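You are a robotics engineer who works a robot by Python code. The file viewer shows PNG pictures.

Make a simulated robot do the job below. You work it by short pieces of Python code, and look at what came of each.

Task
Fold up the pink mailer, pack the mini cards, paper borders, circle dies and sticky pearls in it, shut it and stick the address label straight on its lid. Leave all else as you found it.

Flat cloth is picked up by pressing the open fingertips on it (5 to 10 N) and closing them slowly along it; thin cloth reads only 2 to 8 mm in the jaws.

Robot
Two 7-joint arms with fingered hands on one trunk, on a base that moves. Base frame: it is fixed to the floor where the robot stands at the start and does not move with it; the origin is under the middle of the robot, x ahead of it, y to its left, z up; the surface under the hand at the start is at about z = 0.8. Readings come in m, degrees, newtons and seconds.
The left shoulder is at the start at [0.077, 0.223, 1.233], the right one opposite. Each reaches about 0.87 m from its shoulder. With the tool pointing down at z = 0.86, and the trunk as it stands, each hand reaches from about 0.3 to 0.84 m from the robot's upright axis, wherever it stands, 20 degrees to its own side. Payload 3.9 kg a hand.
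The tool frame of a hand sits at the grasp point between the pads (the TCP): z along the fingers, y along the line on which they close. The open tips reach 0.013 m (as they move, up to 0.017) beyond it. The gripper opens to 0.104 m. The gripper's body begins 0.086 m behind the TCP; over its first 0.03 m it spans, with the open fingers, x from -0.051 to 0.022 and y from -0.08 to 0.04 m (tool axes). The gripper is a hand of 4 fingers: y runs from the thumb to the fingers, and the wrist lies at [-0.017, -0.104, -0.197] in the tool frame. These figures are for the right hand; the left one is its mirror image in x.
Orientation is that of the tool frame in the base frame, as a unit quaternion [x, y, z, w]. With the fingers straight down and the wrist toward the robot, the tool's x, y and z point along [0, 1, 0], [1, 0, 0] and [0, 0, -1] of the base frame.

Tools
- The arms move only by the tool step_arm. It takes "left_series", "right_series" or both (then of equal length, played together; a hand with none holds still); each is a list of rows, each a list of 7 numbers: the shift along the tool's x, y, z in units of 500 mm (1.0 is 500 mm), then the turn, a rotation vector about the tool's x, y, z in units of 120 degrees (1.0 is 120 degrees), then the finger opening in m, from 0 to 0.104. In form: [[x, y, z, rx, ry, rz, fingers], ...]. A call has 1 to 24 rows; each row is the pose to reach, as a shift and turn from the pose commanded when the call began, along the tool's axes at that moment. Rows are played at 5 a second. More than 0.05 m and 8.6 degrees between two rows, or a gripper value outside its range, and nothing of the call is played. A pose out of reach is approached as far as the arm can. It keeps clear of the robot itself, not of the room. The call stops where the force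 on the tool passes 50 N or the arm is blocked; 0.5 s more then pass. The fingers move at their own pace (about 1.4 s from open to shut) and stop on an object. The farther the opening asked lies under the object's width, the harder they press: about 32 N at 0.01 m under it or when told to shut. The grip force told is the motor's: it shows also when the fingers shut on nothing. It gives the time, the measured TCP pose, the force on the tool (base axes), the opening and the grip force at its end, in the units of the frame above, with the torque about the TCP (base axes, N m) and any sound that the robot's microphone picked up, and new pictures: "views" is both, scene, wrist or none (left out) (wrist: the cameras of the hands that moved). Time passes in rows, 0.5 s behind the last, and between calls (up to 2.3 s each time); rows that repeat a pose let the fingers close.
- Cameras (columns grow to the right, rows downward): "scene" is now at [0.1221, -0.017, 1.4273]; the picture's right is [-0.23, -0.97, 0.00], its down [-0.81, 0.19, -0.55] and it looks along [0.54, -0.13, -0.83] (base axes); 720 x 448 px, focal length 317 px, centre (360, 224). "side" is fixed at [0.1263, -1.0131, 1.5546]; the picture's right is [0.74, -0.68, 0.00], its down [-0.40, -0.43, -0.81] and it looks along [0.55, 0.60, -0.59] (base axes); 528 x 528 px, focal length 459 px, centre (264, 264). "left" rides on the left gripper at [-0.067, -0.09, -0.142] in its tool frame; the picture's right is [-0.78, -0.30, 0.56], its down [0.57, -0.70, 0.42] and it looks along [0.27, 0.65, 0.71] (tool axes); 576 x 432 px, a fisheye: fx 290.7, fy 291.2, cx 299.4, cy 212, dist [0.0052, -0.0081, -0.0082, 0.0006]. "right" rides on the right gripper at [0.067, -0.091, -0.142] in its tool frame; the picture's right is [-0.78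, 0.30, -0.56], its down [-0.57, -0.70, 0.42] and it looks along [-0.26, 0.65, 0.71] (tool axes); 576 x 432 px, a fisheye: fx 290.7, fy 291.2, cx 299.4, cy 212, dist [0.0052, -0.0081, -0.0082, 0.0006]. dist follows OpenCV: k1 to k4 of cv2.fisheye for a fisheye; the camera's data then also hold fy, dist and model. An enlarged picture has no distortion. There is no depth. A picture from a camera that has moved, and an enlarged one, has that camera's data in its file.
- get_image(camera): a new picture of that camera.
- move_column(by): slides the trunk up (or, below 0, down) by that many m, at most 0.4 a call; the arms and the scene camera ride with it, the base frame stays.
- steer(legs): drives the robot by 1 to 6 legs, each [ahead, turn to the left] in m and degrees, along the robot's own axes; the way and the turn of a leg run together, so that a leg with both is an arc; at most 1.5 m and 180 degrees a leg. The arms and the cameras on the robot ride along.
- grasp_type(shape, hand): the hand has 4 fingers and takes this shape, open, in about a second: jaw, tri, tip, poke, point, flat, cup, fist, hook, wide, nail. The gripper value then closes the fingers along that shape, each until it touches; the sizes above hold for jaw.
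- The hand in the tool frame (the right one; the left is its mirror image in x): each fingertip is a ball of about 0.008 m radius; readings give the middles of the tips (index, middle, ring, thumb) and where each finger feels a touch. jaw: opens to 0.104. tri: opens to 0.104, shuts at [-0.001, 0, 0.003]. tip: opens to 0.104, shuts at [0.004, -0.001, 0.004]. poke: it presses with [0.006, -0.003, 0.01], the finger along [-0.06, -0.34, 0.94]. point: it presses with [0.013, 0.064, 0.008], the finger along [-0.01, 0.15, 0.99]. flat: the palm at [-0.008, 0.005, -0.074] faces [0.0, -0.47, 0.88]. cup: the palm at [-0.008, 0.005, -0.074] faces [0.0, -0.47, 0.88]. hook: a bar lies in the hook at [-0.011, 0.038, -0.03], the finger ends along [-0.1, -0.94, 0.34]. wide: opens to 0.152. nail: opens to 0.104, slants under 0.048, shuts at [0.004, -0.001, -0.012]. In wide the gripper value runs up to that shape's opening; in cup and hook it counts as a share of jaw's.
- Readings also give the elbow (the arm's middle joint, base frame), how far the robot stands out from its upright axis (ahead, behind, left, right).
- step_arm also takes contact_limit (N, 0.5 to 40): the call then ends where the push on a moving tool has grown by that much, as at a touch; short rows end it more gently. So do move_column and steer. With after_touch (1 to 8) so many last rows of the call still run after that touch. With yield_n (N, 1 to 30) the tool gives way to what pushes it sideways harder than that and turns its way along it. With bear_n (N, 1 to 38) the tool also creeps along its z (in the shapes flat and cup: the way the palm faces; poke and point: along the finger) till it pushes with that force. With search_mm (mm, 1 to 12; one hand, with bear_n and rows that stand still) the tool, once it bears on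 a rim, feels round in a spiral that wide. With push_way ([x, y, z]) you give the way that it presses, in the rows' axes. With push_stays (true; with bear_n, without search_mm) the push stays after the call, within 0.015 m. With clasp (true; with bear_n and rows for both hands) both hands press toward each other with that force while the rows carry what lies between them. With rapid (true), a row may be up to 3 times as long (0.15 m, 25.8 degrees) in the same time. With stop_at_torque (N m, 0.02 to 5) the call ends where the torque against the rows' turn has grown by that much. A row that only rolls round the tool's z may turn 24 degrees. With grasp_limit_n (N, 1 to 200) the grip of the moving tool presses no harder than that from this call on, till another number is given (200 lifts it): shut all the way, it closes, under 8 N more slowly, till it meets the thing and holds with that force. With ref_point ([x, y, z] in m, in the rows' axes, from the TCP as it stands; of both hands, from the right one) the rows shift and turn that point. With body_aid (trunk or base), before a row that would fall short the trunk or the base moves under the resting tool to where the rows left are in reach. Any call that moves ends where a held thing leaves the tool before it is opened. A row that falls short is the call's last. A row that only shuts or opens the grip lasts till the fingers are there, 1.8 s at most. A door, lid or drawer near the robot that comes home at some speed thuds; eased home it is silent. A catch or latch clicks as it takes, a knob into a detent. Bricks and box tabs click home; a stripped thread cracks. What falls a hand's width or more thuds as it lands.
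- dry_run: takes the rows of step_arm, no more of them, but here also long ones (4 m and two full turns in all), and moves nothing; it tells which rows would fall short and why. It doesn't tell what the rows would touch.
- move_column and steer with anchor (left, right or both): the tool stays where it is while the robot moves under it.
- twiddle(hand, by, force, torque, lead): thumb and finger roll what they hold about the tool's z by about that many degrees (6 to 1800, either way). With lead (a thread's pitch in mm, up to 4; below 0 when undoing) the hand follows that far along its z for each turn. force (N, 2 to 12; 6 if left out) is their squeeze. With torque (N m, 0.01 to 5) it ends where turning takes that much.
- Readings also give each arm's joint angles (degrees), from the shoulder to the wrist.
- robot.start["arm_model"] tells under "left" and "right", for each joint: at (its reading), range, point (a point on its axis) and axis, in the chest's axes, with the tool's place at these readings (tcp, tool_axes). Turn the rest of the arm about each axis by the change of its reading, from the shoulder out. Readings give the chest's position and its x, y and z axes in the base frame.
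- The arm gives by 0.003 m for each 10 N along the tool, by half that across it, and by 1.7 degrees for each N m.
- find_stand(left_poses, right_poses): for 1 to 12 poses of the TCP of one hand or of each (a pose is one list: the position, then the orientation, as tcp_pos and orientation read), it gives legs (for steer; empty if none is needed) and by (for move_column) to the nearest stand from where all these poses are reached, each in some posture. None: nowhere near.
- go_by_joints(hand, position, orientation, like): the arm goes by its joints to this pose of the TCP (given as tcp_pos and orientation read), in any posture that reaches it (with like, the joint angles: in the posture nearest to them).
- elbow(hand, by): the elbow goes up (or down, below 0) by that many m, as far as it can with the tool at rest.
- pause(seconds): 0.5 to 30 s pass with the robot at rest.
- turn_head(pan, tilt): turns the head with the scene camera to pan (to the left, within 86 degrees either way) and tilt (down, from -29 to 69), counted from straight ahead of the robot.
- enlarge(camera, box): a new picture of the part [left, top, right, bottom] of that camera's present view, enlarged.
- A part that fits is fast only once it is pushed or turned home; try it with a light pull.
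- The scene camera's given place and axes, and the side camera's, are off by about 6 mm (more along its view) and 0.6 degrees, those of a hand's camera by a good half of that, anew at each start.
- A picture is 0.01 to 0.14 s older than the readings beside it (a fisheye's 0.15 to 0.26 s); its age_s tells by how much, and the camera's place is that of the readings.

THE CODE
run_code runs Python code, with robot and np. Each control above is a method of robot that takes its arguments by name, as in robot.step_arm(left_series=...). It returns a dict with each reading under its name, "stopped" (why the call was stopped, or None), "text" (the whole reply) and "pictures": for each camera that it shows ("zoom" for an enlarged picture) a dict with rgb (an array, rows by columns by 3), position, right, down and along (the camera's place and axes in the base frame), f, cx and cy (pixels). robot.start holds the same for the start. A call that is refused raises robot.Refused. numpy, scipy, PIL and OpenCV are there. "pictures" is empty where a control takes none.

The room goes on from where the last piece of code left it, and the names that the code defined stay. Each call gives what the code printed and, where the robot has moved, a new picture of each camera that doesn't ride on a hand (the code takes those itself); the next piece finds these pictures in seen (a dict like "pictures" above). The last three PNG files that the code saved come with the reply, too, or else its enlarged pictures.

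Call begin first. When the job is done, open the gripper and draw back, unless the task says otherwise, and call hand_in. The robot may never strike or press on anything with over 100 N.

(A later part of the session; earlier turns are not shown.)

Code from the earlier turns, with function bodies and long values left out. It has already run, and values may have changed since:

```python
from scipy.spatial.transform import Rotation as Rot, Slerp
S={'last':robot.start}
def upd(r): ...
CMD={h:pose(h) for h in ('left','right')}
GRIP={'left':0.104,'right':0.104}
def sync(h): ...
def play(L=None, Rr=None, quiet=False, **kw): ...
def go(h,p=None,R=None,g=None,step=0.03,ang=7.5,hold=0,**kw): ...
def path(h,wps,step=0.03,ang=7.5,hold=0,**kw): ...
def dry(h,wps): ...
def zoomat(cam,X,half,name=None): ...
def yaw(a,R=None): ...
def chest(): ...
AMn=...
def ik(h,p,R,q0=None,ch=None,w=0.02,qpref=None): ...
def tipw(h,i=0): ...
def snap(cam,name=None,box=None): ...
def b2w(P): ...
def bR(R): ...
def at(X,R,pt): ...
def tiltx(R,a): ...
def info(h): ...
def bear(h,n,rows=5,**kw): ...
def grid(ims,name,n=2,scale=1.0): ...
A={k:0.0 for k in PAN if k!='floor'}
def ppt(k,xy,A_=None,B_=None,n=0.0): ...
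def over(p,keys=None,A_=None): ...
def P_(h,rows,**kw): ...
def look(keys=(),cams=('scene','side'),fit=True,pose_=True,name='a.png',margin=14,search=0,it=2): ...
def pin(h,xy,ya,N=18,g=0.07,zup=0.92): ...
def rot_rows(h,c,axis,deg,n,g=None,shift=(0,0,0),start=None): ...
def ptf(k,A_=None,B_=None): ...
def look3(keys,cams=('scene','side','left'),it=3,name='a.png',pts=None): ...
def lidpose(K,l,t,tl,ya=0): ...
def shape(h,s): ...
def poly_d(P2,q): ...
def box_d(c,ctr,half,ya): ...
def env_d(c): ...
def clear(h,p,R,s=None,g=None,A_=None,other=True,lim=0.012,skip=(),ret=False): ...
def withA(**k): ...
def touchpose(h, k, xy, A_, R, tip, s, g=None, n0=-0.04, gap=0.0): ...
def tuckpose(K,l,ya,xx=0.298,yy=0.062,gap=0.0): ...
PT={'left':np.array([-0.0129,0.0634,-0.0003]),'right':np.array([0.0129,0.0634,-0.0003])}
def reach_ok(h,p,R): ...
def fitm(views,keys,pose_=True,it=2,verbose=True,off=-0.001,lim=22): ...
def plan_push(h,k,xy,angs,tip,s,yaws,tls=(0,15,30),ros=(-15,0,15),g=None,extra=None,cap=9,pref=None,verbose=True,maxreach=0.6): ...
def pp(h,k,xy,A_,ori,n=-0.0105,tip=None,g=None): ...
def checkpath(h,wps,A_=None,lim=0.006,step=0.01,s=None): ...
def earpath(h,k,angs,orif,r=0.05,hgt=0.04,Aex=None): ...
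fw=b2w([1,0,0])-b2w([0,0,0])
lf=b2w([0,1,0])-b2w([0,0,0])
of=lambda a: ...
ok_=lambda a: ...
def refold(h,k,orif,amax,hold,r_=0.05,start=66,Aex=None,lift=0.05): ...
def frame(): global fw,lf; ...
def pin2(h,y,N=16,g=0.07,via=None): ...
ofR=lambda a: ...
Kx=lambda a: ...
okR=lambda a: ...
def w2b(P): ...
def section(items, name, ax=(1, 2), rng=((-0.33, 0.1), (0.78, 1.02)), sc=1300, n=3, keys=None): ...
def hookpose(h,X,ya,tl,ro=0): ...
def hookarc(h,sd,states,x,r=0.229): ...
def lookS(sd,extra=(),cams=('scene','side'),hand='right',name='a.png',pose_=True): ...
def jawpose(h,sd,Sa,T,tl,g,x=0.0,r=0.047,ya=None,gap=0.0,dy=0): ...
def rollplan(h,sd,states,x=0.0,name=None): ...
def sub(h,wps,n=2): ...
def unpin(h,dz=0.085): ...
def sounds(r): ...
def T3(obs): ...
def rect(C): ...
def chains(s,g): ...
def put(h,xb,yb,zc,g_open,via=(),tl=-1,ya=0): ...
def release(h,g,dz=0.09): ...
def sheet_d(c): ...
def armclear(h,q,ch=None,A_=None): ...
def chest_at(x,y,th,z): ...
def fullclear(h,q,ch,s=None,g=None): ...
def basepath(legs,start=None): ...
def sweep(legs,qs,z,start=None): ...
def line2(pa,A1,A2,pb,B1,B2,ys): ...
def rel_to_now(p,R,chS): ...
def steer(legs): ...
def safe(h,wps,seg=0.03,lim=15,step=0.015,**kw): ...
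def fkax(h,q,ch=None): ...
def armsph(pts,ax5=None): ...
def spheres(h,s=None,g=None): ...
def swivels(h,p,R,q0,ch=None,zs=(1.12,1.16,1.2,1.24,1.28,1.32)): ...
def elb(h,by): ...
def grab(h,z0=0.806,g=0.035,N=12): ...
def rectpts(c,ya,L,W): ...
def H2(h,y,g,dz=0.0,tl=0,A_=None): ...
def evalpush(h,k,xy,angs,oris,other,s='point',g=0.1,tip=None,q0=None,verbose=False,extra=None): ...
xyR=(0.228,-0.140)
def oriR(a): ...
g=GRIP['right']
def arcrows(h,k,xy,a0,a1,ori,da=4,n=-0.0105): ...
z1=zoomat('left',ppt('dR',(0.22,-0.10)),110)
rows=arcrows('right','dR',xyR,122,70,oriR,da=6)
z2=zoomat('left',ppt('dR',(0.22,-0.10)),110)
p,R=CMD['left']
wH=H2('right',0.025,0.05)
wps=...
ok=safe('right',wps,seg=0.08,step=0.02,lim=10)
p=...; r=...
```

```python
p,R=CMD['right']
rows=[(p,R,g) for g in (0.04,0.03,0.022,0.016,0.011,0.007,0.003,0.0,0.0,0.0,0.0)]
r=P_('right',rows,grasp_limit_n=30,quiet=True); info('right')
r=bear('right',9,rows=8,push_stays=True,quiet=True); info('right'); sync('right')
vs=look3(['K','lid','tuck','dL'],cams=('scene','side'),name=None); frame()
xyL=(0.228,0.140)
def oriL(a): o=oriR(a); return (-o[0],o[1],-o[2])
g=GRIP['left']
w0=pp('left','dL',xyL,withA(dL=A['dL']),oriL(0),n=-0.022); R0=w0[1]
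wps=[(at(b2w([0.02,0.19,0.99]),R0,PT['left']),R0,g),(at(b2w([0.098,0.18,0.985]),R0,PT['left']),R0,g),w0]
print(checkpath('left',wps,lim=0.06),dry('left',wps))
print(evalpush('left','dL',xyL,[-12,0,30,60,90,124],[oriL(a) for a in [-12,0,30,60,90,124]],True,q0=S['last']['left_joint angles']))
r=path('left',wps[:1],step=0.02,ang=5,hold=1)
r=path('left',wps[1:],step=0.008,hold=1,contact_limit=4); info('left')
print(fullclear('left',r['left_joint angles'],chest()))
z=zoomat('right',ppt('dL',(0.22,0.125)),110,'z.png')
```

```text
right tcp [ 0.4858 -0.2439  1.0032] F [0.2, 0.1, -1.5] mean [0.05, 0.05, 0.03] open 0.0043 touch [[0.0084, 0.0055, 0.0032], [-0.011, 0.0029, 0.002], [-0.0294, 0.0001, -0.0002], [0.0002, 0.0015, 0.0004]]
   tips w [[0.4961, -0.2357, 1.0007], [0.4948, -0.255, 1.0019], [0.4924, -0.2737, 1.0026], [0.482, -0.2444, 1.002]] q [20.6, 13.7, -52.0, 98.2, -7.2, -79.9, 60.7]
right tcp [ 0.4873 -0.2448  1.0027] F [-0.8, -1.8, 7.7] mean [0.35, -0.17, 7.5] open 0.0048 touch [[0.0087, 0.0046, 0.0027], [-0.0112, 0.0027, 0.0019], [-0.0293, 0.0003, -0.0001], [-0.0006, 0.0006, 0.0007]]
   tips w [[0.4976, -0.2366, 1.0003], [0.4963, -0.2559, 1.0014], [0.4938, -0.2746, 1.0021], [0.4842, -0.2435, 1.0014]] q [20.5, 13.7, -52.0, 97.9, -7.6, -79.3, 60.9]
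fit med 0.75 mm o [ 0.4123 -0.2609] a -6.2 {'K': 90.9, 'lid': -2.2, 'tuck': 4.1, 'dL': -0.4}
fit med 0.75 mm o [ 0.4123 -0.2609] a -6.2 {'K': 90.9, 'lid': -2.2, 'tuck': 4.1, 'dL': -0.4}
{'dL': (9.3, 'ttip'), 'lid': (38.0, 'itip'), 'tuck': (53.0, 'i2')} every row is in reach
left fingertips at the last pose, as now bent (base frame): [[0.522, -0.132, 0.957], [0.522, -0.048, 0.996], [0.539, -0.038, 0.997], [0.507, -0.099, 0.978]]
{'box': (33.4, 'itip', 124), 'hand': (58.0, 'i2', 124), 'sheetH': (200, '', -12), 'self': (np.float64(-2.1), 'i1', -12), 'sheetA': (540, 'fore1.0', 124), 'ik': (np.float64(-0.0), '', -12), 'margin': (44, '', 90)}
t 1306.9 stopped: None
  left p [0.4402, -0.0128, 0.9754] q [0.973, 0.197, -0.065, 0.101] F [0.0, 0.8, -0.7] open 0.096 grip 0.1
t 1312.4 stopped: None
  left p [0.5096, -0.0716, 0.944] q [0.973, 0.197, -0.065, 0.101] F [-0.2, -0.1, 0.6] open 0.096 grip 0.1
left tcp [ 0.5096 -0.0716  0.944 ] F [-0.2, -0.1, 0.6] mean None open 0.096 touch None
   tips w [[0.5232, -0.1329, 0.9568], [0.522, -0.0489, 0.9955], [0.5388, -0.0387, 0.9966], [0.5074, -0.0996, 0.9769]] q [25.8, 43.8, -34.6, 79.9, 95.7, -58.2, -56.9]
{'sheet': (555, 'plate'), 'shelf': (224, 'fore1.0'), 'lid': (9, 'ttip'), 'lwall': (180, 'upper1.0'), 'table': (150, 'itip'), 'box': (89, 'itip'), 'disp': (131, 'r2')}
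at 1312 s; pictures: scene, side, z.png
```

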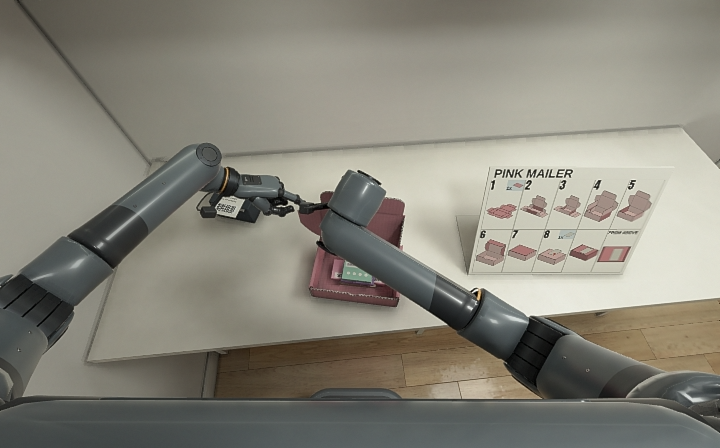

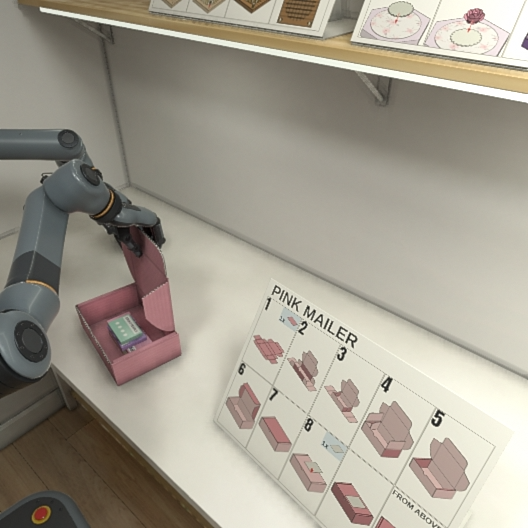

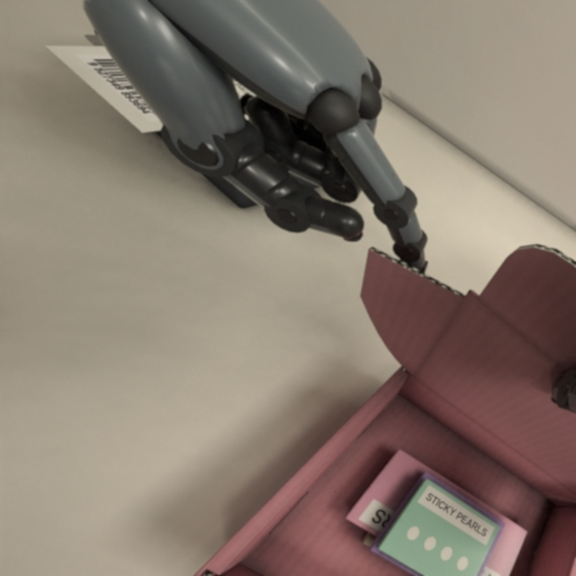

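```python
rows=arcrows('left','dL',xyL,-10,60,oriL)
r=P_('left',rows+[rows[-1]],contact_limit=12); info('left')
if not r['stopped']:
    rows=arcrows('left','dL',xyL,64,125,oriL)
    r=P_('left',rows+[rows[-1]]*2,contact_limit=12); info('left'); info('right')
    z1=zoomat('right',ppt('dL',(0.22,0.10)),110)
    r=upd(robot.pause(seconds=4))
    rows=arcrows('left','dL',xyL,122,70,oriL,da=6)
    r=P_('left',rows+[rows[-1]]*3); info('left')
    z2=zoomat('right',ppt('dL',(0.22,0.10)),110)
    A['dL']=95
    grid([over(z1,['lid','dL','rL'],withA(dL=122)),over(z2,['lid','dL','rL'])],'z.png')
```

```text
t 1316.7 stopped: None
  left p [0.4575, -0.0755, 0.9439] q [0.975, 0.188, 0.024, 0.115] F [2.3, 2.6, 0.1] open 0.096 grip 0.0
left tcp [ 0.4575 -0.0755  0.9439] F [2.3, 2.6, 0.1] mean None open 0.096 touch [[-0.0179, 0.0676, 0.0057], None, None, None]
   tips w [[0.4677, -0.1349, 0.9581], [0.4604, -0.0531, 0.9969], [0.4767, -0.043, 1.0011], [0.4495, -0.1037, 0.9756]] q [11.2, 51.5, -33.1, 100.0, 90.5, -44.8, -57.7]
t 1320.5 stopped: None
  left p [0.4481, -0.1214, 0.9394] q [0.978, 0.136, 0.022, 0.154] F [0.2, 3.7, 0.4] open 0.096 grip 0.1
left tcp [ 0.4481 -0.1214  0.9394] F [0.2, 3.7, 0.4] mean [-0.15, 2.9, -0.11] open 0.096 touch [[-0.009, 0.0689, 0.0066], None, None, None]
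   tips w [[0.4516, -0.1818, 0.9587], [0.4523, -0.0955, 0.9907], [0.4695, -0.0869, 0.9946], [0.4366, -0.1462, 0.9729]] q [12.6, 46.5, -34.1, 97.6, 94.3, -47.2, -65.2]
right tcp [ 0.4873 -0.2444  1.0027] F [-0.1, -1.4, 9.0] mean [0.11, -1.36, 9.04] open 0.0037 touch [[0.0078, 0.0035, 0.003], [-0.0116, 0.002, 0.0025], [-0.0286, 0.0004, 0.0], [0.0002, 0.0002, 0.0009]]
   tips w [[0.4955, -0.2375, 0.9993], [0.4945, -0.255, 1.0009], [0.4929, -0.2745, 1.0027], [0.4822, -0.2442, 1.002]] q [20.5, 13.6, -52.0, 97.9, -7.6, -79.3, 60.9]
t 1327.1 stopped: None
  left p [0.4519, -0.0816, 0.9434] q [0.976, 0.178, 0.023, 0.124] F [0.2, -0.6, 0.4] open 0.0 grip 0.0
left tcp [ 0.4519 -0.0816  0.9434] F [0.2, -0.6, 0.4] mean [-0.02, -0.08, -0.17] open 0.0 touch None
   tips w [[0.4618, -0.1436, 0.9588], [0.4551, -0.0584, 0.996], [0.4715, -0.0485, 1.0001], [0.4432, -0.1091, 0.9756]] q [10.7, 50.7, -32.6, 99.9, 91.6, -45.8, -59.7]
at 1327 s; pictures: scene, side, z.png
```

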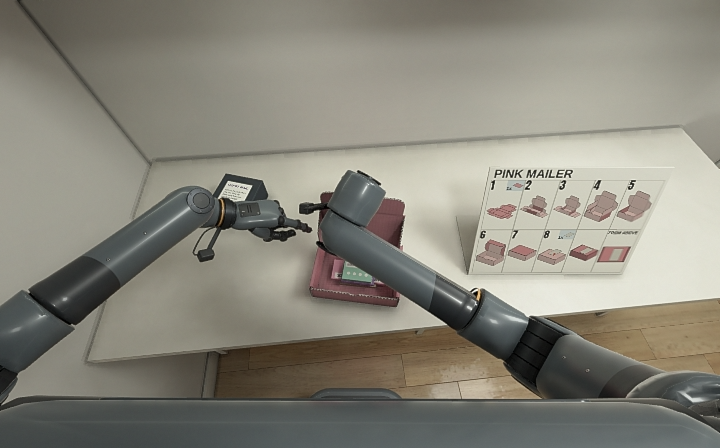

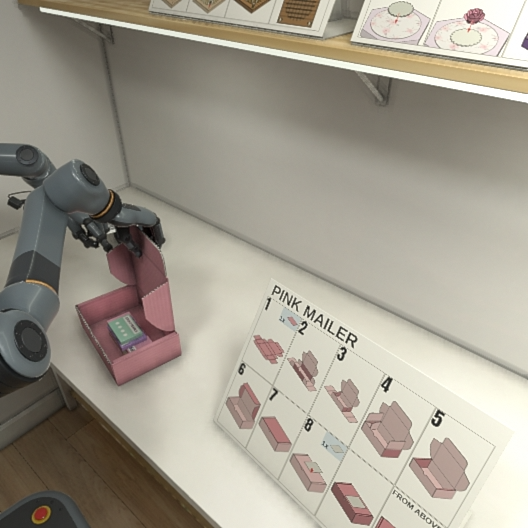

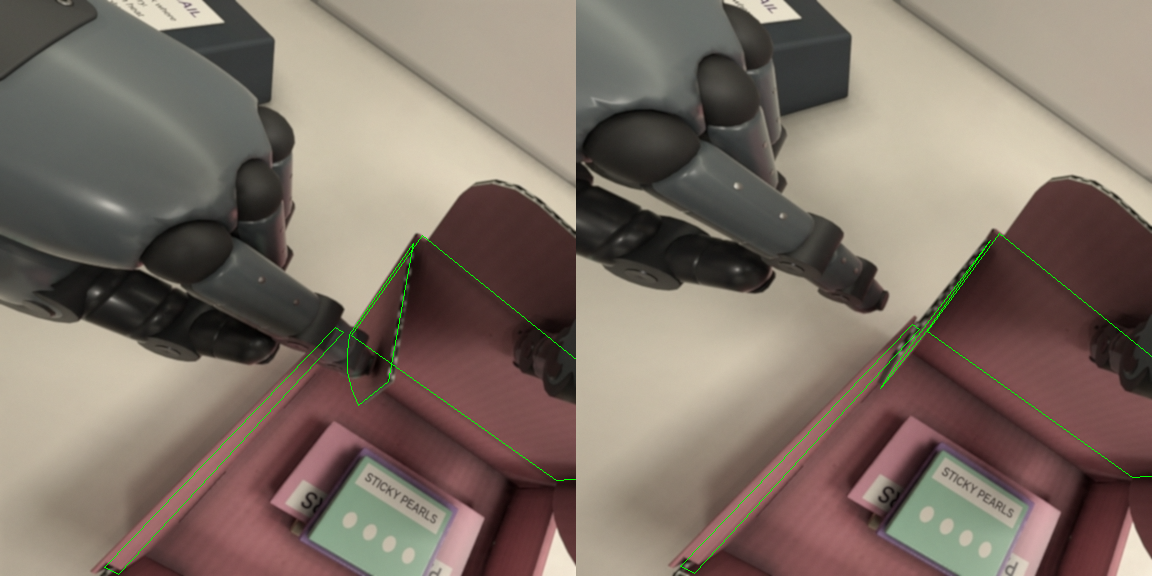

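```python
def Rzy(z,y):
    z=np.array(z,float); z/=np.linalg.norm(z); y=np.array(y,float); y-=z*(y@z); y/=np.linalg.norm(y); return Rot.from_matrix(np.c_[np.cross(y,z),y,z])
def shake(h,psi,dl,ro):
    sg=1 if h=='left' else -1; a,d=np.radians([psi,dl])
    R=Rzy([np.cos(a)*np.cos(d),-sg*np.sin(a)*np.cos(d),-np.sin(d)],[np.sin(a),sg*np.cos(a),0])
    return bR(R*Rot.from_euler('z',sg*ro,degrees=True))
A_=withA(tuck=110)
for psi in (30,45,60):
  for dl in (5,18):
    for ro in (-30,0,30):
        R=shake('left',psi,dl,ro); p=at(ppt('lid',(0.238,0.0),n=0.009),R,PT['left'])
        q,e,ea,pts=ik('left',p,R,q0=S['last']['left_joint angles']); mg=np.min(np.minimum(q-AMn['left']['rng'][:,0],AMn['left']['rng'][:,1]-q))
        print(psi,dl,ro,q.round(),'%.3f'%e,round(mg),pts[3].round(2),pts[5].round(2),{k:v for k,v in clear('left',p,R,'point',0.1,A_=A_,other=False,lim=0.03).items() if k in('lid','tuck','dL','dR','F','rL','table')})
```

```text
30 5 -30 [ -4.  10. -50. 102. 124.  51.   0.] 0.000 33 [ 0.02 -0.01  1.12] [ 0.23 -0.28  1.04] {'lid': (0.5, 'itip'), 'tuck': (-9.1, 'ttip')}
30 5 0 [  0.   8. -59.  85.  92.  58.   8.] 0.000 31 [ 0.04 -0.02  1.12] [ 0.22 -0.29  0.96] {'lid': (0.4, 'itip'), 'tuck': (2.0, 't2')}
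30 5 30 [  9.   4. -66.  60.  72.  71.  11.] 0.000 27 [ 0.08 -0.05  1.12] [ 0.23 -0.25  0.88] {'F': (4.7, 'palm'), 'lid': (0.5, 'itip'), 'tuck': (11.7, 'i1')}
30 18 -30 [ -5.   6. -45. 105. 136.  58. -21.] 0.000 28 [ 0.02 -0.03  1.12] [ 0.25 -0.3   1.09] {'lid': (0.5, 'itip'), 'tuck': (-10.1, 'i0')}
30 18 0 [ -3.   9. -54.  95. 108.  55. -16.] 0.000 32 [ 0.03 -0.01  1.12] [ 0.22 -0.29  1.  ] {'lid': (0.4, 'itip'), 'tuck': (-5.1, 't2')}
30 18 30 [ -1.  10. -58.  81.  78.  54. -10.] 0.000 33 [ 0.04 -0.01  1.12] [ 0.22 -0.24  0.93] {'lid': (0.4, 'itip'), 'tuck': (1.4, 'i0')}
45 5 -30 [  3.  27. -54. 108. 139.  43.  -0.] 0.000 25 [0.06 0.07 1.14] [ 0.23 -0.22  1.04] {'lid': (0.4, 'itip'), 'tuck': (-8.6, 'ttip')}
45 5 0 [ -2.  18. -57.  93.  89.  41.  12.] 0.000 41 [0.03 0.03 1.12] [ 0.22 -0.22  0.96] {'lid': (0.4, 'itip'), 'tuck': (2.0, 't2')}
45 5 30 [  7.  13. -66.  66.  61.  60.  23.] 0.000 36 [0.08 0.   1.12] [ 0.25 -0.19  0.88] {'F': (0.0, 'palm'), 'lid': (0.4, 'itip'), 'tuck': (12.8, 'i0'), 'table': (26.8, 'wristH')}
45 18 -30 [ -0.  21. -46. 110. 155.  49. -28.] 0.000 9 [0.05 0.05 1.13] [ 0.25 -0.24  1.09] {'lid': (0.4, 'itip'), 'tuck': (-8.6, 'i0')}
45 18 0 [ -5.  20. -50. 102. 115.  37. -20.] 0.000 42 [0.02 0.04 1.13] [ 0.22 -0.22  1.  ] {'lid': (0.4, 'itip'), 'tuck': (-5.5, 'i0')}
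45 18 30 [  1.  21. -59.  86.  73.  42.   1.] 0.000 44 [0.04 0.04 1.13] [ 0.24 -0.18  0.93] {'lid': (0.4, 'itip'), 'tuck': (1.8, 'i0'), 'dL': (29.1, 'r0')}
60 5 -30 [ 17.  42. -64. 110. 146.  33.   9.] 0.000 18 [0.12 0.13 1.19] [ 0.25 -0.16  1.04] {'lid': (0.4, 'itip'), 'tuck': (-8.8, 'ttip')}
60 5 0 [ -2.  26. -55.  96.  78.  26.  27.] 0.000 48 [0.03 0.07 1.13] [ 0.24 -0.15  0.96] {'lid': (0.3, 'itip'), 'tuck': (2.0, 't2')}
60 5 30 [  9.  18. -66.  65.  46.  55.  41.] 0.000 41 [0.09 0.03 1.13] [ 0.27 -0.13  0.88] {'F': (-6.1, 'wrist'), 'lid': (0.4, 'itip'), 'tuck': (14.7, 'i0'), 'dL': (12.4, 'palm'), 'rL': (-0.5, 'wrist'), 'table': (24.6, 'wristH')}
60 18 -30 [ 46.  44. -88. 113. 164.  52.  14.] 0.001 0 [0.24 0.12 1.26] [ 0.26 -0.18  1.08] {'lid': (0.4, 'itip'), 'tuck': (-8.5, 'i0')}
60 18 0 [  5.  35. -56. 105. 122.  28. -14.] 0.000 39 [0.07 0.11 1.16] [ 0.24 -0.16  1.  ] {'lid': (0.3, 'itip'), 'tuck': (-7.8, 'i0')}
60 18 30 [  4.  27. -61.  84.  56.  35.  23.] 0.000 50 [0.06 0.07 1.14] [ 0.27 -0.12  0.93] {'F': (27.7, 'wrist'), 'lid': (0.4, 'itip'), 'tuck': (1.5, 'i0'), 'dL': (5.5, 'palm'), 'rL': (28.3, 'wrist')}
at 1327 s; pictures: none, as the robot has not moved
```

```python
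p,R=CMD['left']; g=GRIP['left']
r=path('left',[(p+[-0.02,0.03,0.02],R,g),(np.array([0.37,-0.02,0.99]),R,g)],step=0.02,ang=6,quiet=True)
sync('right'); p,R=CMD['right']
r=P_('right',[(p+[0,0,0.003],R,0.0)]*2+[(p+[0,0,0.005],R,gg) for gg in (0.012,0.02,0.035,0.05,0.05,0.05)],quiet=True); info('right'); sync('right')
wps=[(p+[0,0,0.09],R,0.05),(np.array([0.45,-0.37,1.10]),R,0.05),(np.array([0.39,-0.45,1.07]),yaw(10),0.05)]
print(checkpath('right',wps,lim=0.03))
r=path('right',wps,step=0.02,ang=6,hold=1)
r=shape('right','point'); sync('right')
vs=look3(['K','lid','tuck','dL','dR'],cams=('scene','side')); frame()
print(r['left_joint angles'],r['right_joint angles'])
```

```text
right tcp [ 0.4866 -0.2448  1.0011] F [-0.4, 0.9, 0.2] mean [-0.09, 0.02, -0.04] open 0.0485 touch None
   tips w [[0.5189, -0.2351, 0.9963], [0.5193, -0.2557, 0.997], [0.5198, -0.2762, 1.001], [0.4526, -0.2452, 0.9985]] q [20.5, 13.6, -51.9, 98.0, -7.2, -79.7, 60.6]
{'lid': (19.0, 'itip'), 'tuck': (19.0, 'itip')}
t 1336.2 stopped: None
  right p [0.3884, -0.4489, 1.0704] q [0.644, 0.765, 0.002, 0.003] F [0.3, 0.5, -0.1] open 0.0485 grip 0.0
right point 0.0 [[0.0124, 0.0672, -0.0008], [-0.0106, -0.0079, -0.0505], [-0.0307, -0.0097, -0.0577], [0.0199, 0.0319, -0.0255]]
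fit med 0.69 mm o [ 0.4125 -0.2603] a -6.3 {'K': 91.0, 'lid': -2.5, 'tuck': 5.9, 'dL': 98.2, 'dR': 94.8}
fit med 0.69 mm o [ 0.4125 -0.2603] a -6.3 {'K': 91.0, 'lid': -2.5, 'tuck': 5.9, 'dL': 98.2, 'dR': 94.8}
[-8.5, 66.7, -18.6, 117.0, 102.3, -44.4, -63.7] [-11.7, 41.0, -25.4, 139.5, 10.3, -74.4, 35.0]
at 1338 s; pictures: scene, side, a.png
```

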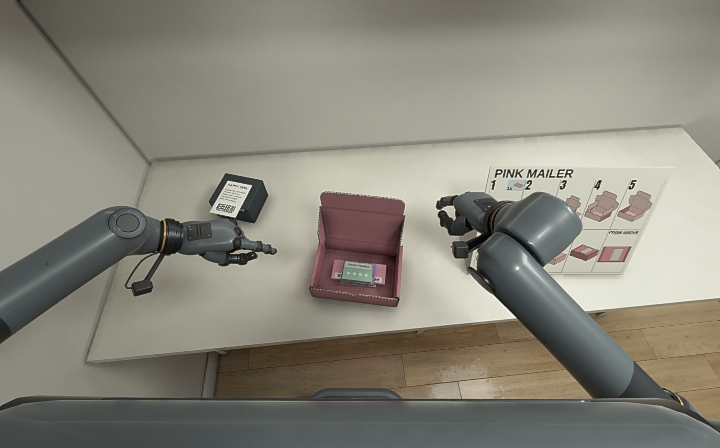

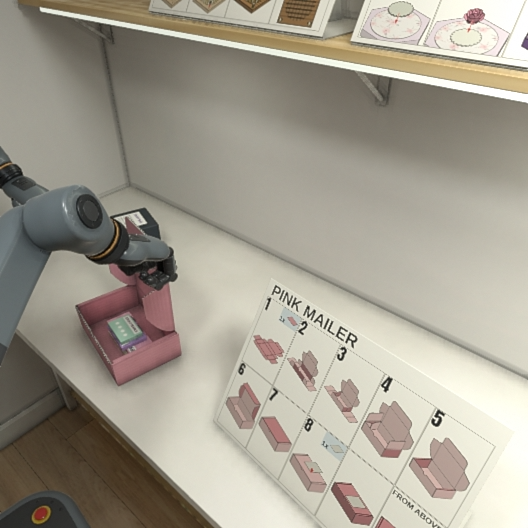

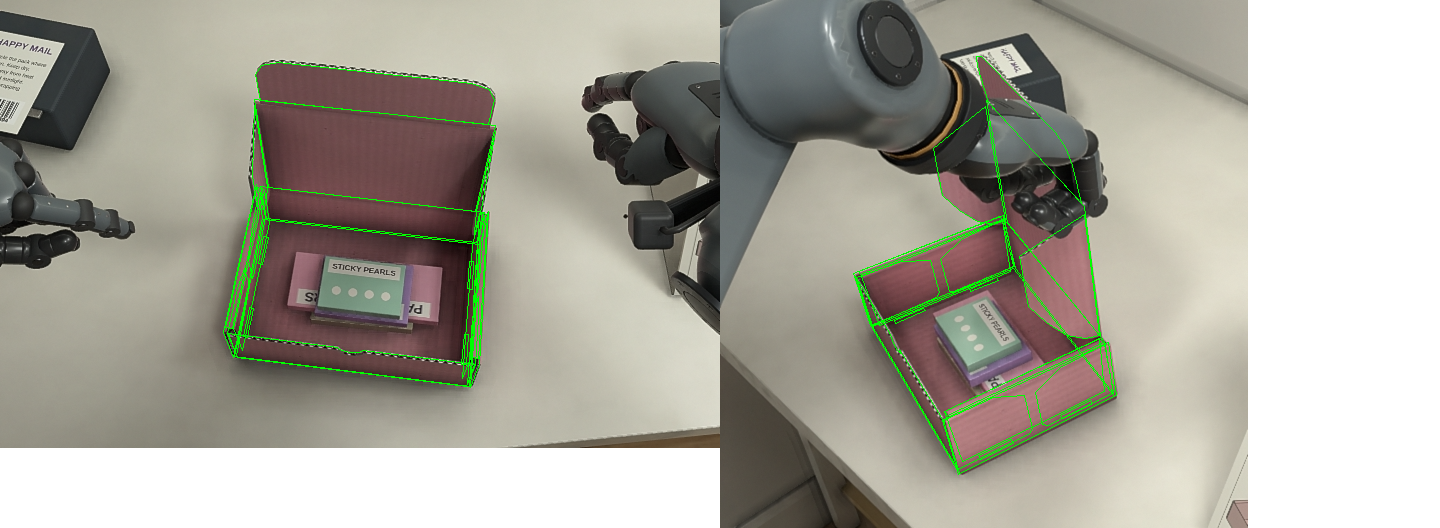

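```python
A['dL']=95
def backstop(a,n=0.009):
    x=np.interp(a,[45,60,75,90,112],[0.267,0.260,0.249,0.238,0.226])
    R=shake('left',48,6,10); return (at(ppt('lid',(x,0.0),n=n),R,PT['left']),R,GRIP['left'])
xyT=(0.2755+0.046,0.0)
def oriT(a): return (25,np.interp(a,[0,110],[5,-12]),0)
qL=S['last']['left_joint angles']; qR=S['last']['right_joint angles']
for a in (-10,0,30,45,60,75,90,100,112):
    A_=withA(tuck=a); wl=backstop(a); wr=pp('right','tuck',xyT,A_,oriT(a))
    qL,e,_,pts=ik('left',wl[0],wl[1],q0=qL); qR,e2,_,pts2=ik('right',wr[0],wr[1],q0=qR)
    cl=clear('left',wl[0],wl[1],A_=A_,other=(wr[0],wr[1]),lim=0.025); cr=clear('right',wr[0],wr[1],A_=A_,other=False,lim=0.02)
    print(a,qL.round(),qR.round(),'%.3f %.3f'%(e,e2)); print('   L',cl,'R',cr,{k:v for k,v in armclear('right',qR,chest(),A_).items() if v[0]<100})
wl=backstop(0,n=0.02)
via=[(np.array([0.36,-0.06,0.99]),shake('left',60,45,0),g),(wl[0]-fw*0.05+lf*0.06,wl[1],g),(wl[0]-fw*0.04,wl[1],g),wl]
print(checkpath('left',via,lim=0.04),dry('left',via))
```

```text
-10 [ -1.  22. -57.  95.  82.  40.  11.] [ 25.  37. -52. 120.  19. -79.  49.] 0.000 0.000
   L {'lid': (0.4, 'itip'), 'tuck': (3.3, 'itip')} R {'tuck': (-0.7, 'i2')} {}
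0 [ -1.  22. -57.  95.  82.  40.  11.] [ 30.  43. -58. 123.  22. -77.  56.] 0.000 0.000
   L {'lid': (0.4, 'itip'), 'tuck': (3.5, 'itip')} R {'tuck': (0.5, 'itip')} {}
30 [ -1.  22. -57.  95.  82.  40.  11.] [ 19.  40. -56. 127.   9. -77.  54.] 0.000 0.000
   L {'lid': (0.4, 'itip'), 'tuck': (3.8, 'itip')} R {'tuck': (0.3, 'itip')} {}
45 [ -1.  22. -57.  95.  82.  40.  11.] [ 11.  35. -53. 127.   1. -76.  48.] 0.000 0.000
   L {'lid': (0.4, 'itip'), 'tuck': (3.8, 'itip')} R {'tuck': (0.2, 'itip')} {}
60 [ -1.  21. -58.  94.  81.  41.  13.] [ -0.  25. -48. 126.  -8. -72.  37.] 0.000 0.000
   L {'lid': (0.4, 'itip'), 'tuck': (9.4, 'itip')} R {'tuck': (0.1, 'itip')} {}
75 [ -0.  20. -59.  91.  79.  42.  15.] [ -4.  25. -48. 125. -12. -67.  38.] 0.000 0.000
   L {'lid': (0.4, 'itip'), 'tuck': (19.6, 'itip')} R {'tuck': (-0.1, 'itip')} {}
90 [  1.  20. -60.  88.  78.  44.  18.] [ -5.  29. -51. 123. -16. -62.  44.] 0.000 0.000
   L {'lid': (0.4, 'itip')} R {'tuck': (-0.2, 'itip')} {}
100 [  1.  19. -60.  86.  77.  44.  19.] [ -4.  31. -53. 122. -18. -59.  48.] 0.000 0.000
   L {'lid': (0.4, 'itip'), 'tuck': (23.2, 'i0')} R {'tuck': (-0.3, 'itip')} {}
112 [  2.  19. -61.  84.  76.  45.  21.] [ -3.  33. -55. 120. -21. -55.  53.] 0.000 0.000
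   L {'F': (23.1, 'palm'), 'lid': (0.4, 'itip'), 'tuck': (17.9, 'ttip'), 'hand': (24.6, 'ttip')} R {'tuck': (-0.3, 'itip')} {}
{'dL': (15.5, 'itip'), 'lid': (11.4, 'itip'), 'tuck': (13.0, 'itip')} every row is in reach
left fingertips at the last pose, as now bent (base frame): [[0.466, -0.267, 0.997], [0.379, -0.256, 0.967], [0.376, -0.25, 0.949], [0.424, -0.266, 0.999]]
at 1338 s; pictures: scene, side
```

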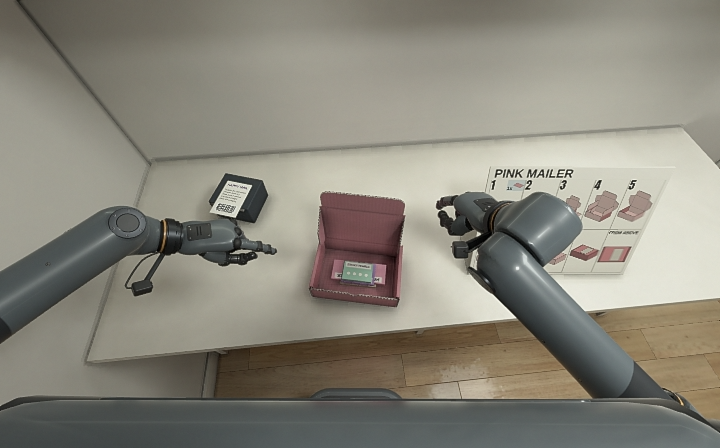

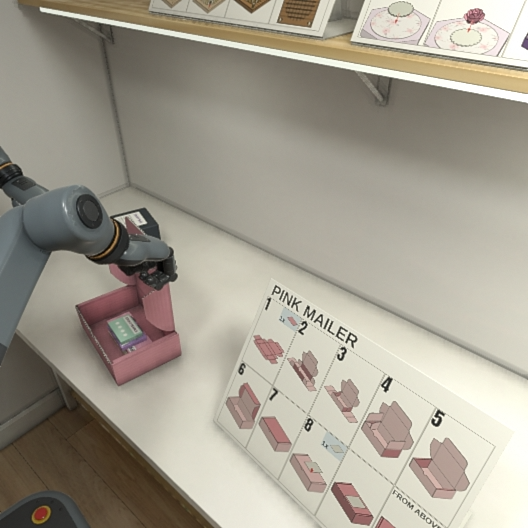

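```python
g=GRIP['left']
via=[(np.array([0.35,-0.06,0.99]),shake('left',60,45,0),g),(wl[0]-fw*0.068+lf*0.07,wl[1],g),(wl[0]-fw*0.055,wl[1],g)]
print(checkpath('left',via+[wl],lim=0.04))
r=path('left',via,step=0.02,ang=6,hold=1); print(r['left_joint angles'],r['left_elbow'])
r=path('left',[wl,backstop(0,n=0.012)],step=0.008,hold=2,contact_limit=3); info('left')
gR=GRIP['right']
w0=pp('right','tuck',xyT,withA(tuck=A['tuck']),oriT(0),n=-0.02)
wps=[(w0[0]-lf*0.13+[0,0,0.04]-fw*0.02,w0[1],gR),(w0[0]+[0,0,0.035],w0[1],gR),w0]
print(checkpath('right',wps,lim=0.04))
r=path('right',wps[:2],step=0.02,ang=6,hold=1)
r=path('right',wps[2:],step=0.008,hold=2,contact_limit=3); info('right'); print(r['right_elbow'])
z1=zoomat('left',ppt('lid',(0.27,0)),110); z2=zoomat('right',ppt('lid',(0.27,0)),130)
grid([z1['rgb'],z2['rgb']],'z.png')
```

```text
{'dL': (27.8, 'itip'), 'lid': (11.4, 'itip'), 'tuck': (13.0, 'itip')}
t 1345.0 stopped: None
  left p [0.3632, -0.2918, 0.9733] q [0.398, 0.63, -0.25, 0.618] F [-0.7, 0.1, -0.6] open 0.0 grip 0.2
[-25.3, 9.6, -46.0, 96.7, 41.9, 29.3, 29.0] [-0.0835, -0.0169, 1.1379]
t 1348.2 stopped: None
  left p [0.4239, -0.3012, 0.9735] q [0.398, 0.63, -0.25, 0.618] F [-0.1, 0.0, 0.1] open 0.0 grip 0.0
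left tcp [ 0.4239 -0.3012  0.9735] F [-0.1, 0.0, 0.1] mean [0.23, 0.08, -0.51] open 0.0 touch None
   tips w [[0.4746, -0.2686, 0.997], [0.3868, -0.2576, 0.9676], [0.3836, -0.2513, 0.9492], [0.432, -0.2673, 0.999]] q [-17.0, 4.6, -41.7, 90.4, 44.2, 25.2, 29.0]
{'tuck': (9.9, 'itip')}
t 1350.7 stopped: None
  right p [0.447, -0.3035, 1.0952] q [0.582, 0.812, -0.036, -0.025] F [0.5, -0.2, -0.5] open 0.0959 grip 0.1
t 1352.6 stopped: None
  right p [0.448, -0.3041, 1.0575] q [0.582, 0.812, -0.036, -0.025] F [0.8, -1.2, 0.0] open 0.0959 grip 0.1
right tcp [ 0.448  -0.3041  1.0575] F [0.8, -1.2, 0.0] mean [-0.28, 0.38, 0.14] open 0.0959 touch None
   tips w [[0.5031, -0.2714, 1.052], [0.4501, -0.3148, 1.1133], [0.4536, -0.3337, 1.1191], [0.4727, -0.2757, 1.0808]] q [17.5, 28.2, -44.8, 119.9, 13.1, -83.7, 39.8]
[0.1455, -0.5907, 1.1597]
at 1353 s; pictures: scene, side, z.png
```

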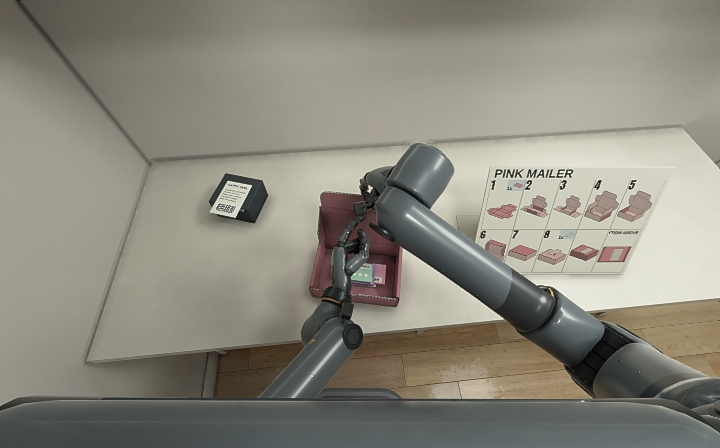

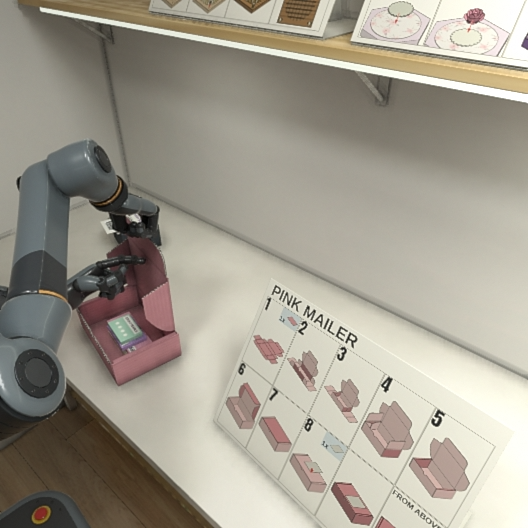

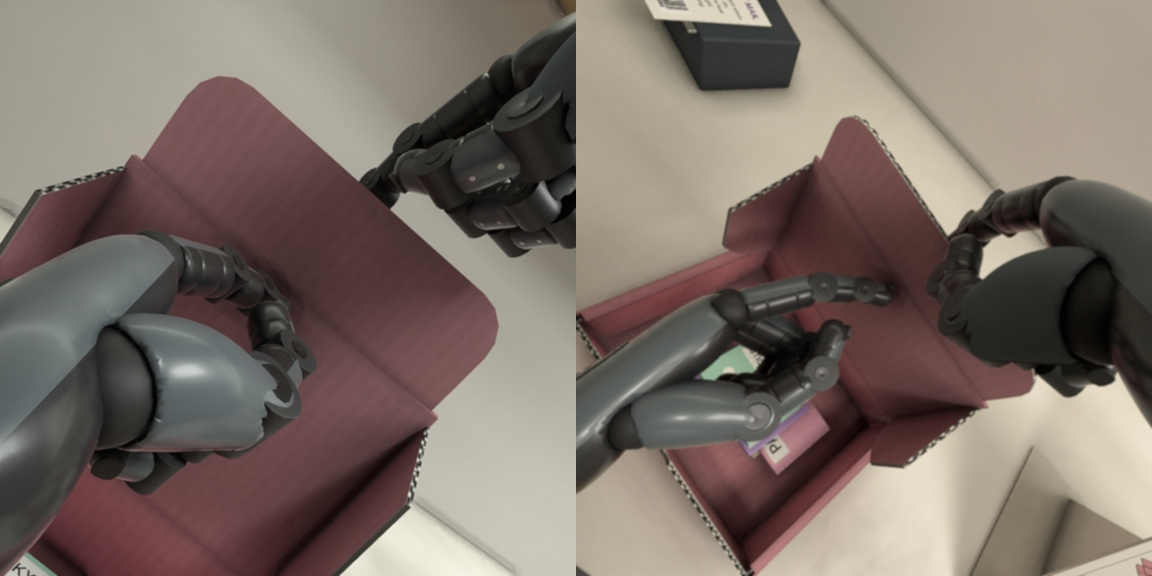

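```python
def tuckrows(a0,a1,da=4):
    aa=np.linspace(a0,a1,int(abs(a1-a0)/da)+1)
    return [backstop(a,n=0.0095) for a in aa],[pp('right','tuck',xyT,withA(tuck=a),oriT(a)) for a in aa]
Lr,Rr=tuckrows(-4,56)
r=play(L=Lr+Lr[-1:]*2,Rr=Rr+Rr[-1:]*2,contact_limit=14); info('left'); info('right')
A['tuck']=45
vs=look3(['lid','tuck'],cams=('side','right','scene'),pts=np.array([ppt('tuck',(0.33,0.09)),ppt('tuck',(0.33,-0.09)),b2w([-0.07,0.11,0.87]),b2w([0.07,0.11,0.87])]),name=None)
grid([over(vs[0]),over(vs[1])],'a.png')
```

```text
t 1356.5 stopped: None
  left p [0.4265, -0.3001, 0.9682] q [0.397, 0.63, -0.248, 0.62] F [-6.0, -0.5, -0.3] open 0.0962 grip 0.1
  right p [0.4012, -0.298, 1.0383] q [0.586, 0.81, 0.028, 0.017] F [6.0, 0.7, 1.1] open 0.0959 grip 0.1
left tcp [ 0.4265 -0.3001  0.9682] F [-6.0, -0.5, -0.3] mean [-5.82, 0.49, -0.38] open 0.0962 touch [[-0.0175, 0.067, 0.0079], None, None, None]
   tips w [[0.475, -0.2689, 0.9914], [0.3892, -0.2566, 0.9621], [0.3861, -0.2504, 0.9437], [0.4343, -0.2662, 0.9938]] q [-16.4, 4.5, -41.9, 89.1, 44.3, 26.4, 29.4]
right tcp [ 0.4012 -0.298   1.0383] F [6.0, 0.7, 1.1] mean [5.02, -0.29, 1.21] open 0.0959 touch [[0.014, 0.0593, 0.0028], None, None, None]
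   tips w [[0.4567, -0.2655, 1.0421], [0.3953, -0.3117, 1.0931], [0.3978, -0.3309, 1.0984], [0.4224, -0.2713, 1.0664]] q [5.5, 31.8, -51.0, 126.5, -3.9, -72.9, 45.3]
fit med 4.18 mm o [ 0.4345 -0.2646] a -5.6 {'lid': 9.6, 'tuck': 29.9}
fit med 0.74 mm o [ 0.4509 -0.2664] a -5.9 {'lid': 15.7, 'tuck': 23.8}
at 1357 s; pictures: scene, side, a.png
```

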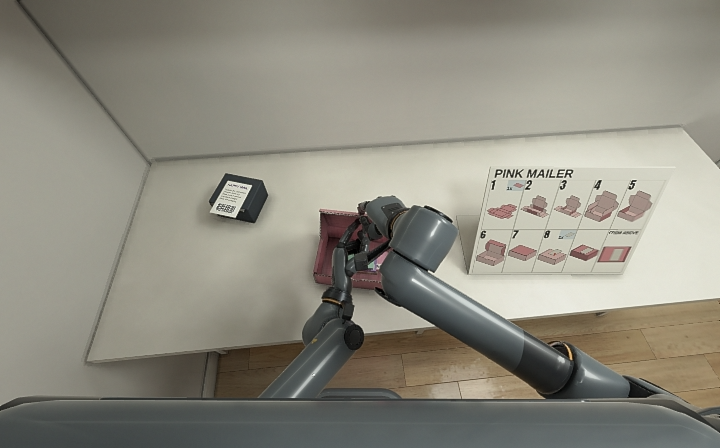

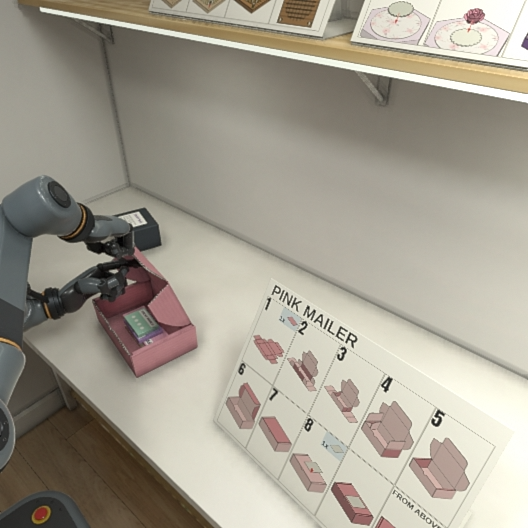

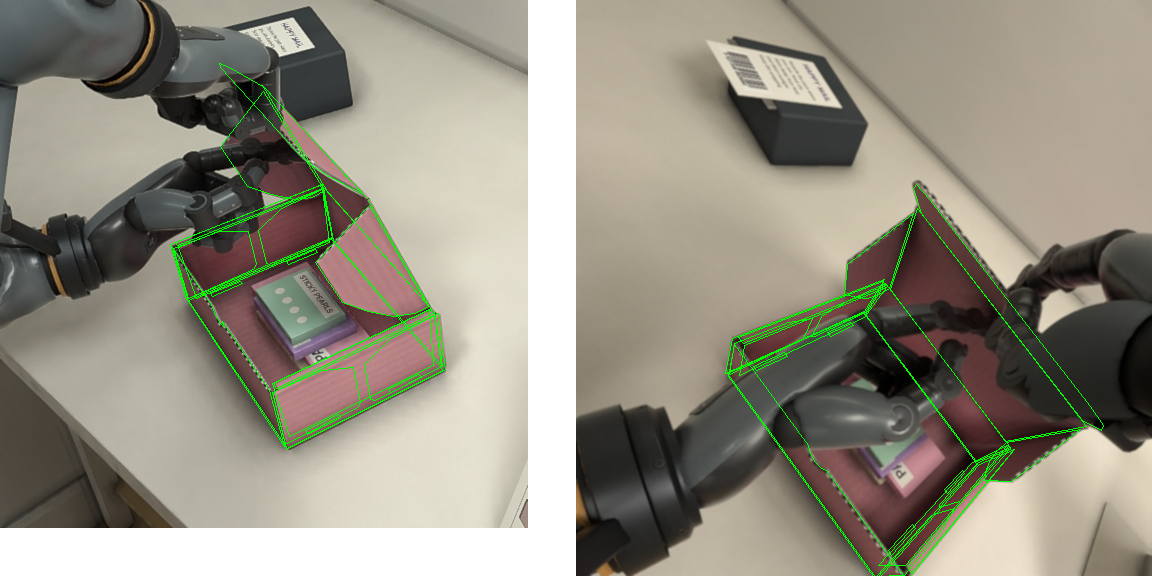

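```python
frame()
def loc(k,X,A_=None):
    R,t=ptf(k,A_); return (np.array(X)-t)@R
print(loc('lid',tipw('left',0)).round(4),loc('tuck',tipw('right',0)).round(4),A['K'])
def backstop(a,n=0.0095,A_=None):
    x=np.interp(a,[40,55,70,85,100,112],[0.264,0.258,0.247,0.234,0.222,0.214])
    R=shake('left',48,np.interp(a,[40,112],[6,2]),10); return (at(ppt('lid',(x,0.0),A_,n=n),R,PT['left']),R,GRIP['left'])
def oriT(a): return (25,np.interp(a,[24,112],[-4,-25]),0)
qL=S['last']['left_joint angles']; qR=S['last']['right_joint angles']
for a in (24,40,55,70,85,100,112):
    A_=withA(tuck=a); wl=backstop(a); wr=pp('right','tuck',xyT,A_,oriT(a))
    qL,e,_,pts=ik('left',wl[0],wl[1],q0=qL); qR,e2,_,pts2=ik('right',wr[0],wr[1],q0=qR)
    cl=clear('left',wl[0],wl[1],A_=A_,other=(wr[0],wr[1]),lim=0.025); cr=clear('right',wr[0],wr[1],A_=A_,other=False,lim=0.02)
    print(a,qL.round(),qR.round(),'%.3f %.3f'%(e,e2),wl[0].round(3),wr[0].round(3)); print('   L',cl,'R',cr)
```

```text
[0.2679 0.     0.0088] [ 0.3227  0.0014 -0.0077] 90.98282078948273
24 [ -8.  14. -51.  91.  68.  34.  17.] [  0.  25. -46. 125.  -6. -73.  36.] 0.000 0.000 [ 0.425 -0.303  0.964] [ 0.404 -0.3    1.038]
   L {'lid': (0.8, 'itip'), 'tuck': (6.4, 'itip')} R {'tuck': (0.2, 'itip')}
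40 [ -4.  18. -55.  92.  76.  39.  15.] [ -4.  26. -48. 125. -12. -66.  38.] 0.000 0.000 [ 0.425 -0.303  0.964] [ 0.394 -0.299  1.026]
   L {'lid': (0.8, 'itip'), 'tuck': (6.5, 'itip')} R {'tuck': (0.1, 'itip')}
55 [  0.  20. -60.  90.  79.  44.  17.] [ -5.  31. -52. 124. -18. -59.  46.] 0.000 0.000 [ 0.427 -0.303  0.958] [ 0.387 -0.298  1.013]
   L {'lid': (0.8, 'itip'), 'tuck': (11.6, 'itip')} R {'tuck': (0.0, 'itip')}
70 [  2.  18. -61.  85.  77.  46.  21.] [ -4.  36. -56. 121. -25. -53.  56.] 0.000 0.000 [ 0.431 -0.304  0.947] [ 0.383 -0.297  0.998]
   L {'lid': (0.8, 'itip'), 'tuck': (20.0, 'i2')} R {'tuck': (-0.1, 'itip')}
85 [  4.  17. -62.  80.  75.  48.  25.] [ -4.  38. -58. 117. -33. -48.  65.] 0.000 0.000 [ 0.435 -0.304  0.935] [ 0.382 -0.296  0.982]
   L {'F': (23.7, 'palm'), 'lid': (0.8, 'itip'), 'tuck': (21.6, 't2')} R {'tuck': (-0.2, 'itip')}
100 [  6.  15. -64.  74.  73.  50.  29.] [ -5.  38. -58. 112. -42. -42.  74.] 0.000 0.000 [ 0.438 -0.305  0.923] [ 0.384 -0.296  0.966]
   L {'F': (10.2, 'palm'), 'lid': (0.8, 'itip'), 'tuck': (19.1, 't2')} R {'tuck': (-0.3, 'itip')}
112 [  7.  13. -65.  70.  72.  52.  32.] [ -6.  36. -57. 107. -50. -38.  80.] 0.000 0.000 [ 0.441 -0.305  0.916] [ 0.389 -0.296  0.954]
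   L {'F': (1.2, 'palm'), 'lid': (0.8, 'itip'), 'tuck': (17.2, 't2'), 'hand': (25.0, 'ttip')} R {'tuck': (-0.4, 'itip')}
at 1357 s; pictures: none, as the robot has not moved
```

```python
def backstop(a,n=0.0095,A_=None):
    x=np.interp(a,[40,55,70,85,100,112],[0.266,0.261,0.252,0.241,0.231,0.225])
    R=shake('left',48,6,np.interp(a,[40,112],[10,8])); return (at(ppt('lid',(x,0.0),A_,n=n),R,PT['left']),R,GRIP['left'])
def oriT(a): return (np.interp(a,[28,100],[25,58]),np.interp(a,[28,100],[-4,-32]),0)
xyT=(0.2755+0.044,0.0)
qL=S['last']['left_joint angles']; qR=S['last']['right_joint angles']
for a in (28,55,70,85,100,112):
    A_=withA(tuck=a); wl=backstop(a); wr=pp('right','tuck',xyT,A_,oriT(a))
    qL,e,_,pts=ik('left',wl[0],wl[1],q0=qL); qR,e2,_,pts2=ik('right',wr[0],wr[1],q0=qR)
    cl=clear('left',wl[0],wl[1],A_=A_,other=(wr[0],wr[1]),lim=0.025); cr=clear('right',wr[0],wr[1],A_=A_,other=False,lim=0.04)
    print(a,qR.round(),'%.3f %.3f'%(e,e2),'L',cl,'R',cr,armclear('right',qR,chest(),A_)['sheet'])
def tuckrows(a0,a1,da=3.5):
    aa=np.linspace(a0,a1,int(abs(a1-a0)/da)+1)
    return [backstop(a) for a in aa],[pp('right','tuck',xyT,withA(tuck=a),oriT(a)) for a in aa]
Lr,Rr=tuckrows(30,70)
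r=play(L=Lr+Lr[-1:]*2,Rr=Rr+Rr[-1:]*2,contact_limit=10); info('left'); info('right')
A['tuck']=62
def lookT(keys=('lid','tuck'),cams=('side','right','scene')):
    vs=look3(list(keys),cams=cams,pts=np.array([ppt('tuck',(0.33,0.09)),ppt('tuck',(0.33,-0.09)),b2w([-0.07,0.11,0.87]),b2w([0.07,0.11,0.87])]),name=None); frame()
    grid([over(v) for v in vs[:2]],'a.png'); return vs
vs=lookT()
print(loc('lid',tipw('left',0)).round(4),loc('tuck',tipw('right',0)).round(4))
```

```text
28 [ -0.  24. -46. 125.  -6. -72.  36.] 0.000 0.000 L {'lid': (0.8, 'itip'), 'tuck': (4.9, 'itip')} R {'lid': (35.8, 'itip'), 'tuck': (0.2, 'itip')} (295, 'plate')
55 [  0.  43. -52. 124.  -7. -45.  43.] 0.000 0.000 L {'lid': (0.8, 'itip'), 'tuck': (9.0, 'itip'), 'hand': (22.5, 'ttip')} R {'lid': (36.4, 'itip'), 'tuck': (0.0, 'itip')} (271, 'fore1.0')
70 [  5.  52. -58. 119. -17. -28.  57.] 0.000 0.000 L {'lid': (0.8, 'itip'), 'tuck': (14.8, 'i2'), 'hand': (19.1, 'ttip')} R {'lid': (36.6, 'itip'), 'tuck': (-0.0, 'itip')} (258, 'fore1.0')
85 [  4.  52. -56. 109. -33. -10.  70.] 0.000 0.000 L {'lid': (0.8, 'itip'), 'tuck': (12.3, 't2'), 'hand': (18.0, 'ttip')} R {'lid': (33.5, 'r1'), 'tuck': (-0.1, 'itip'), 'dR': (34.4, 'r2')} (234, 'barrel')
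100 [ -0.  46. -50. 100. -25.   6.  53.] 0.000 0.000 L {'lid': (0.8, 'itip'), 'tuck': (7.3, 't2'), 'hand': (15.9, 'ttip')} R {'lid': (22.9, 'r1'), 'tuck': (-4.3, 'r2'), 'dR': (13.3, 'r2')} (188, 'fore1.0')
112 [  0.  45. -50.  99. -22.   7.  50.] 0.000 0.000 L {'F': (21.8, 'palm'), 'lid': (0.8, 'itip'), 'tuck': (3.1, 'i0'), 'hand': (12.4, 'ttip')} R {'lid': (21.5, 'r1'), 'tuck': (-3.6, 'r2'), 'dR': (5.5, 'r2')} (177, 'fore1.0')
t 1360.0 stopped: None
  left p [0.428, -0.3026, 0.9512] q [0.39, 0.632, -0.253, 0.619] F [-3.4, 1.1, 0.1] open 0.0962 grip 0.1
  right p [0.3999, -0.3122, 0.9938] q [0.43, 0.885, 0.163, 0.075] F [2.3, -0.6, 4.1] open 0.0959 grip 0.1
left tcp [ 0.428  -0.3026  0.9512] F [-3.4, 1.1, 0.1] mean [-3.35, 0.46, -0.09] open 0.0962 touch [[-0.0181, 0.0694, 0.0059], None, None, None]
   tips w [[0.4779, -0.2705, 0.9741], [0.3905, -0.2594, 0.945], [0.3871, -0.2534, 0.9265], [0.436, -0.2683, 0.9762]] q [-13.9, 4.2, -42.6, 84.5, 45.0, 28.9, 31.4]
right tcp [ 0.3999 -0.3122  0.9938] F [2.3, -0.6, 4.1] mean [1.87, -0.27, 4.06] open 0.0959 touch [[0.0128, 0.0583, 0.0057], None, None, None]
   tips w [[0.4373, -0.267, 1.0146], [0.3869, -0.3368, 1.0433], [0.3947, -0.3549, 1.0473], [0.4034, -0.2857, 1.0291]] q [-3.8, 44.9, -49.4, 120.5, -6.2, -29.2, 37.2]
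fit med 0.54 mm o [ 0.4592 -0.2678] a -3.5 {'lid': 20.0, 'tuck': 55.8}
fit med 0.54 mm o [ 0.4592 -0.2678] a -3.5 {'lid': 20.0, 'tuck': 55.8}
[ 0.2541 -0.0016  0.0102] [ 0.3208 -0.0005 -0.0066]
at 1360 s; pictures: scene, side, a.png
```

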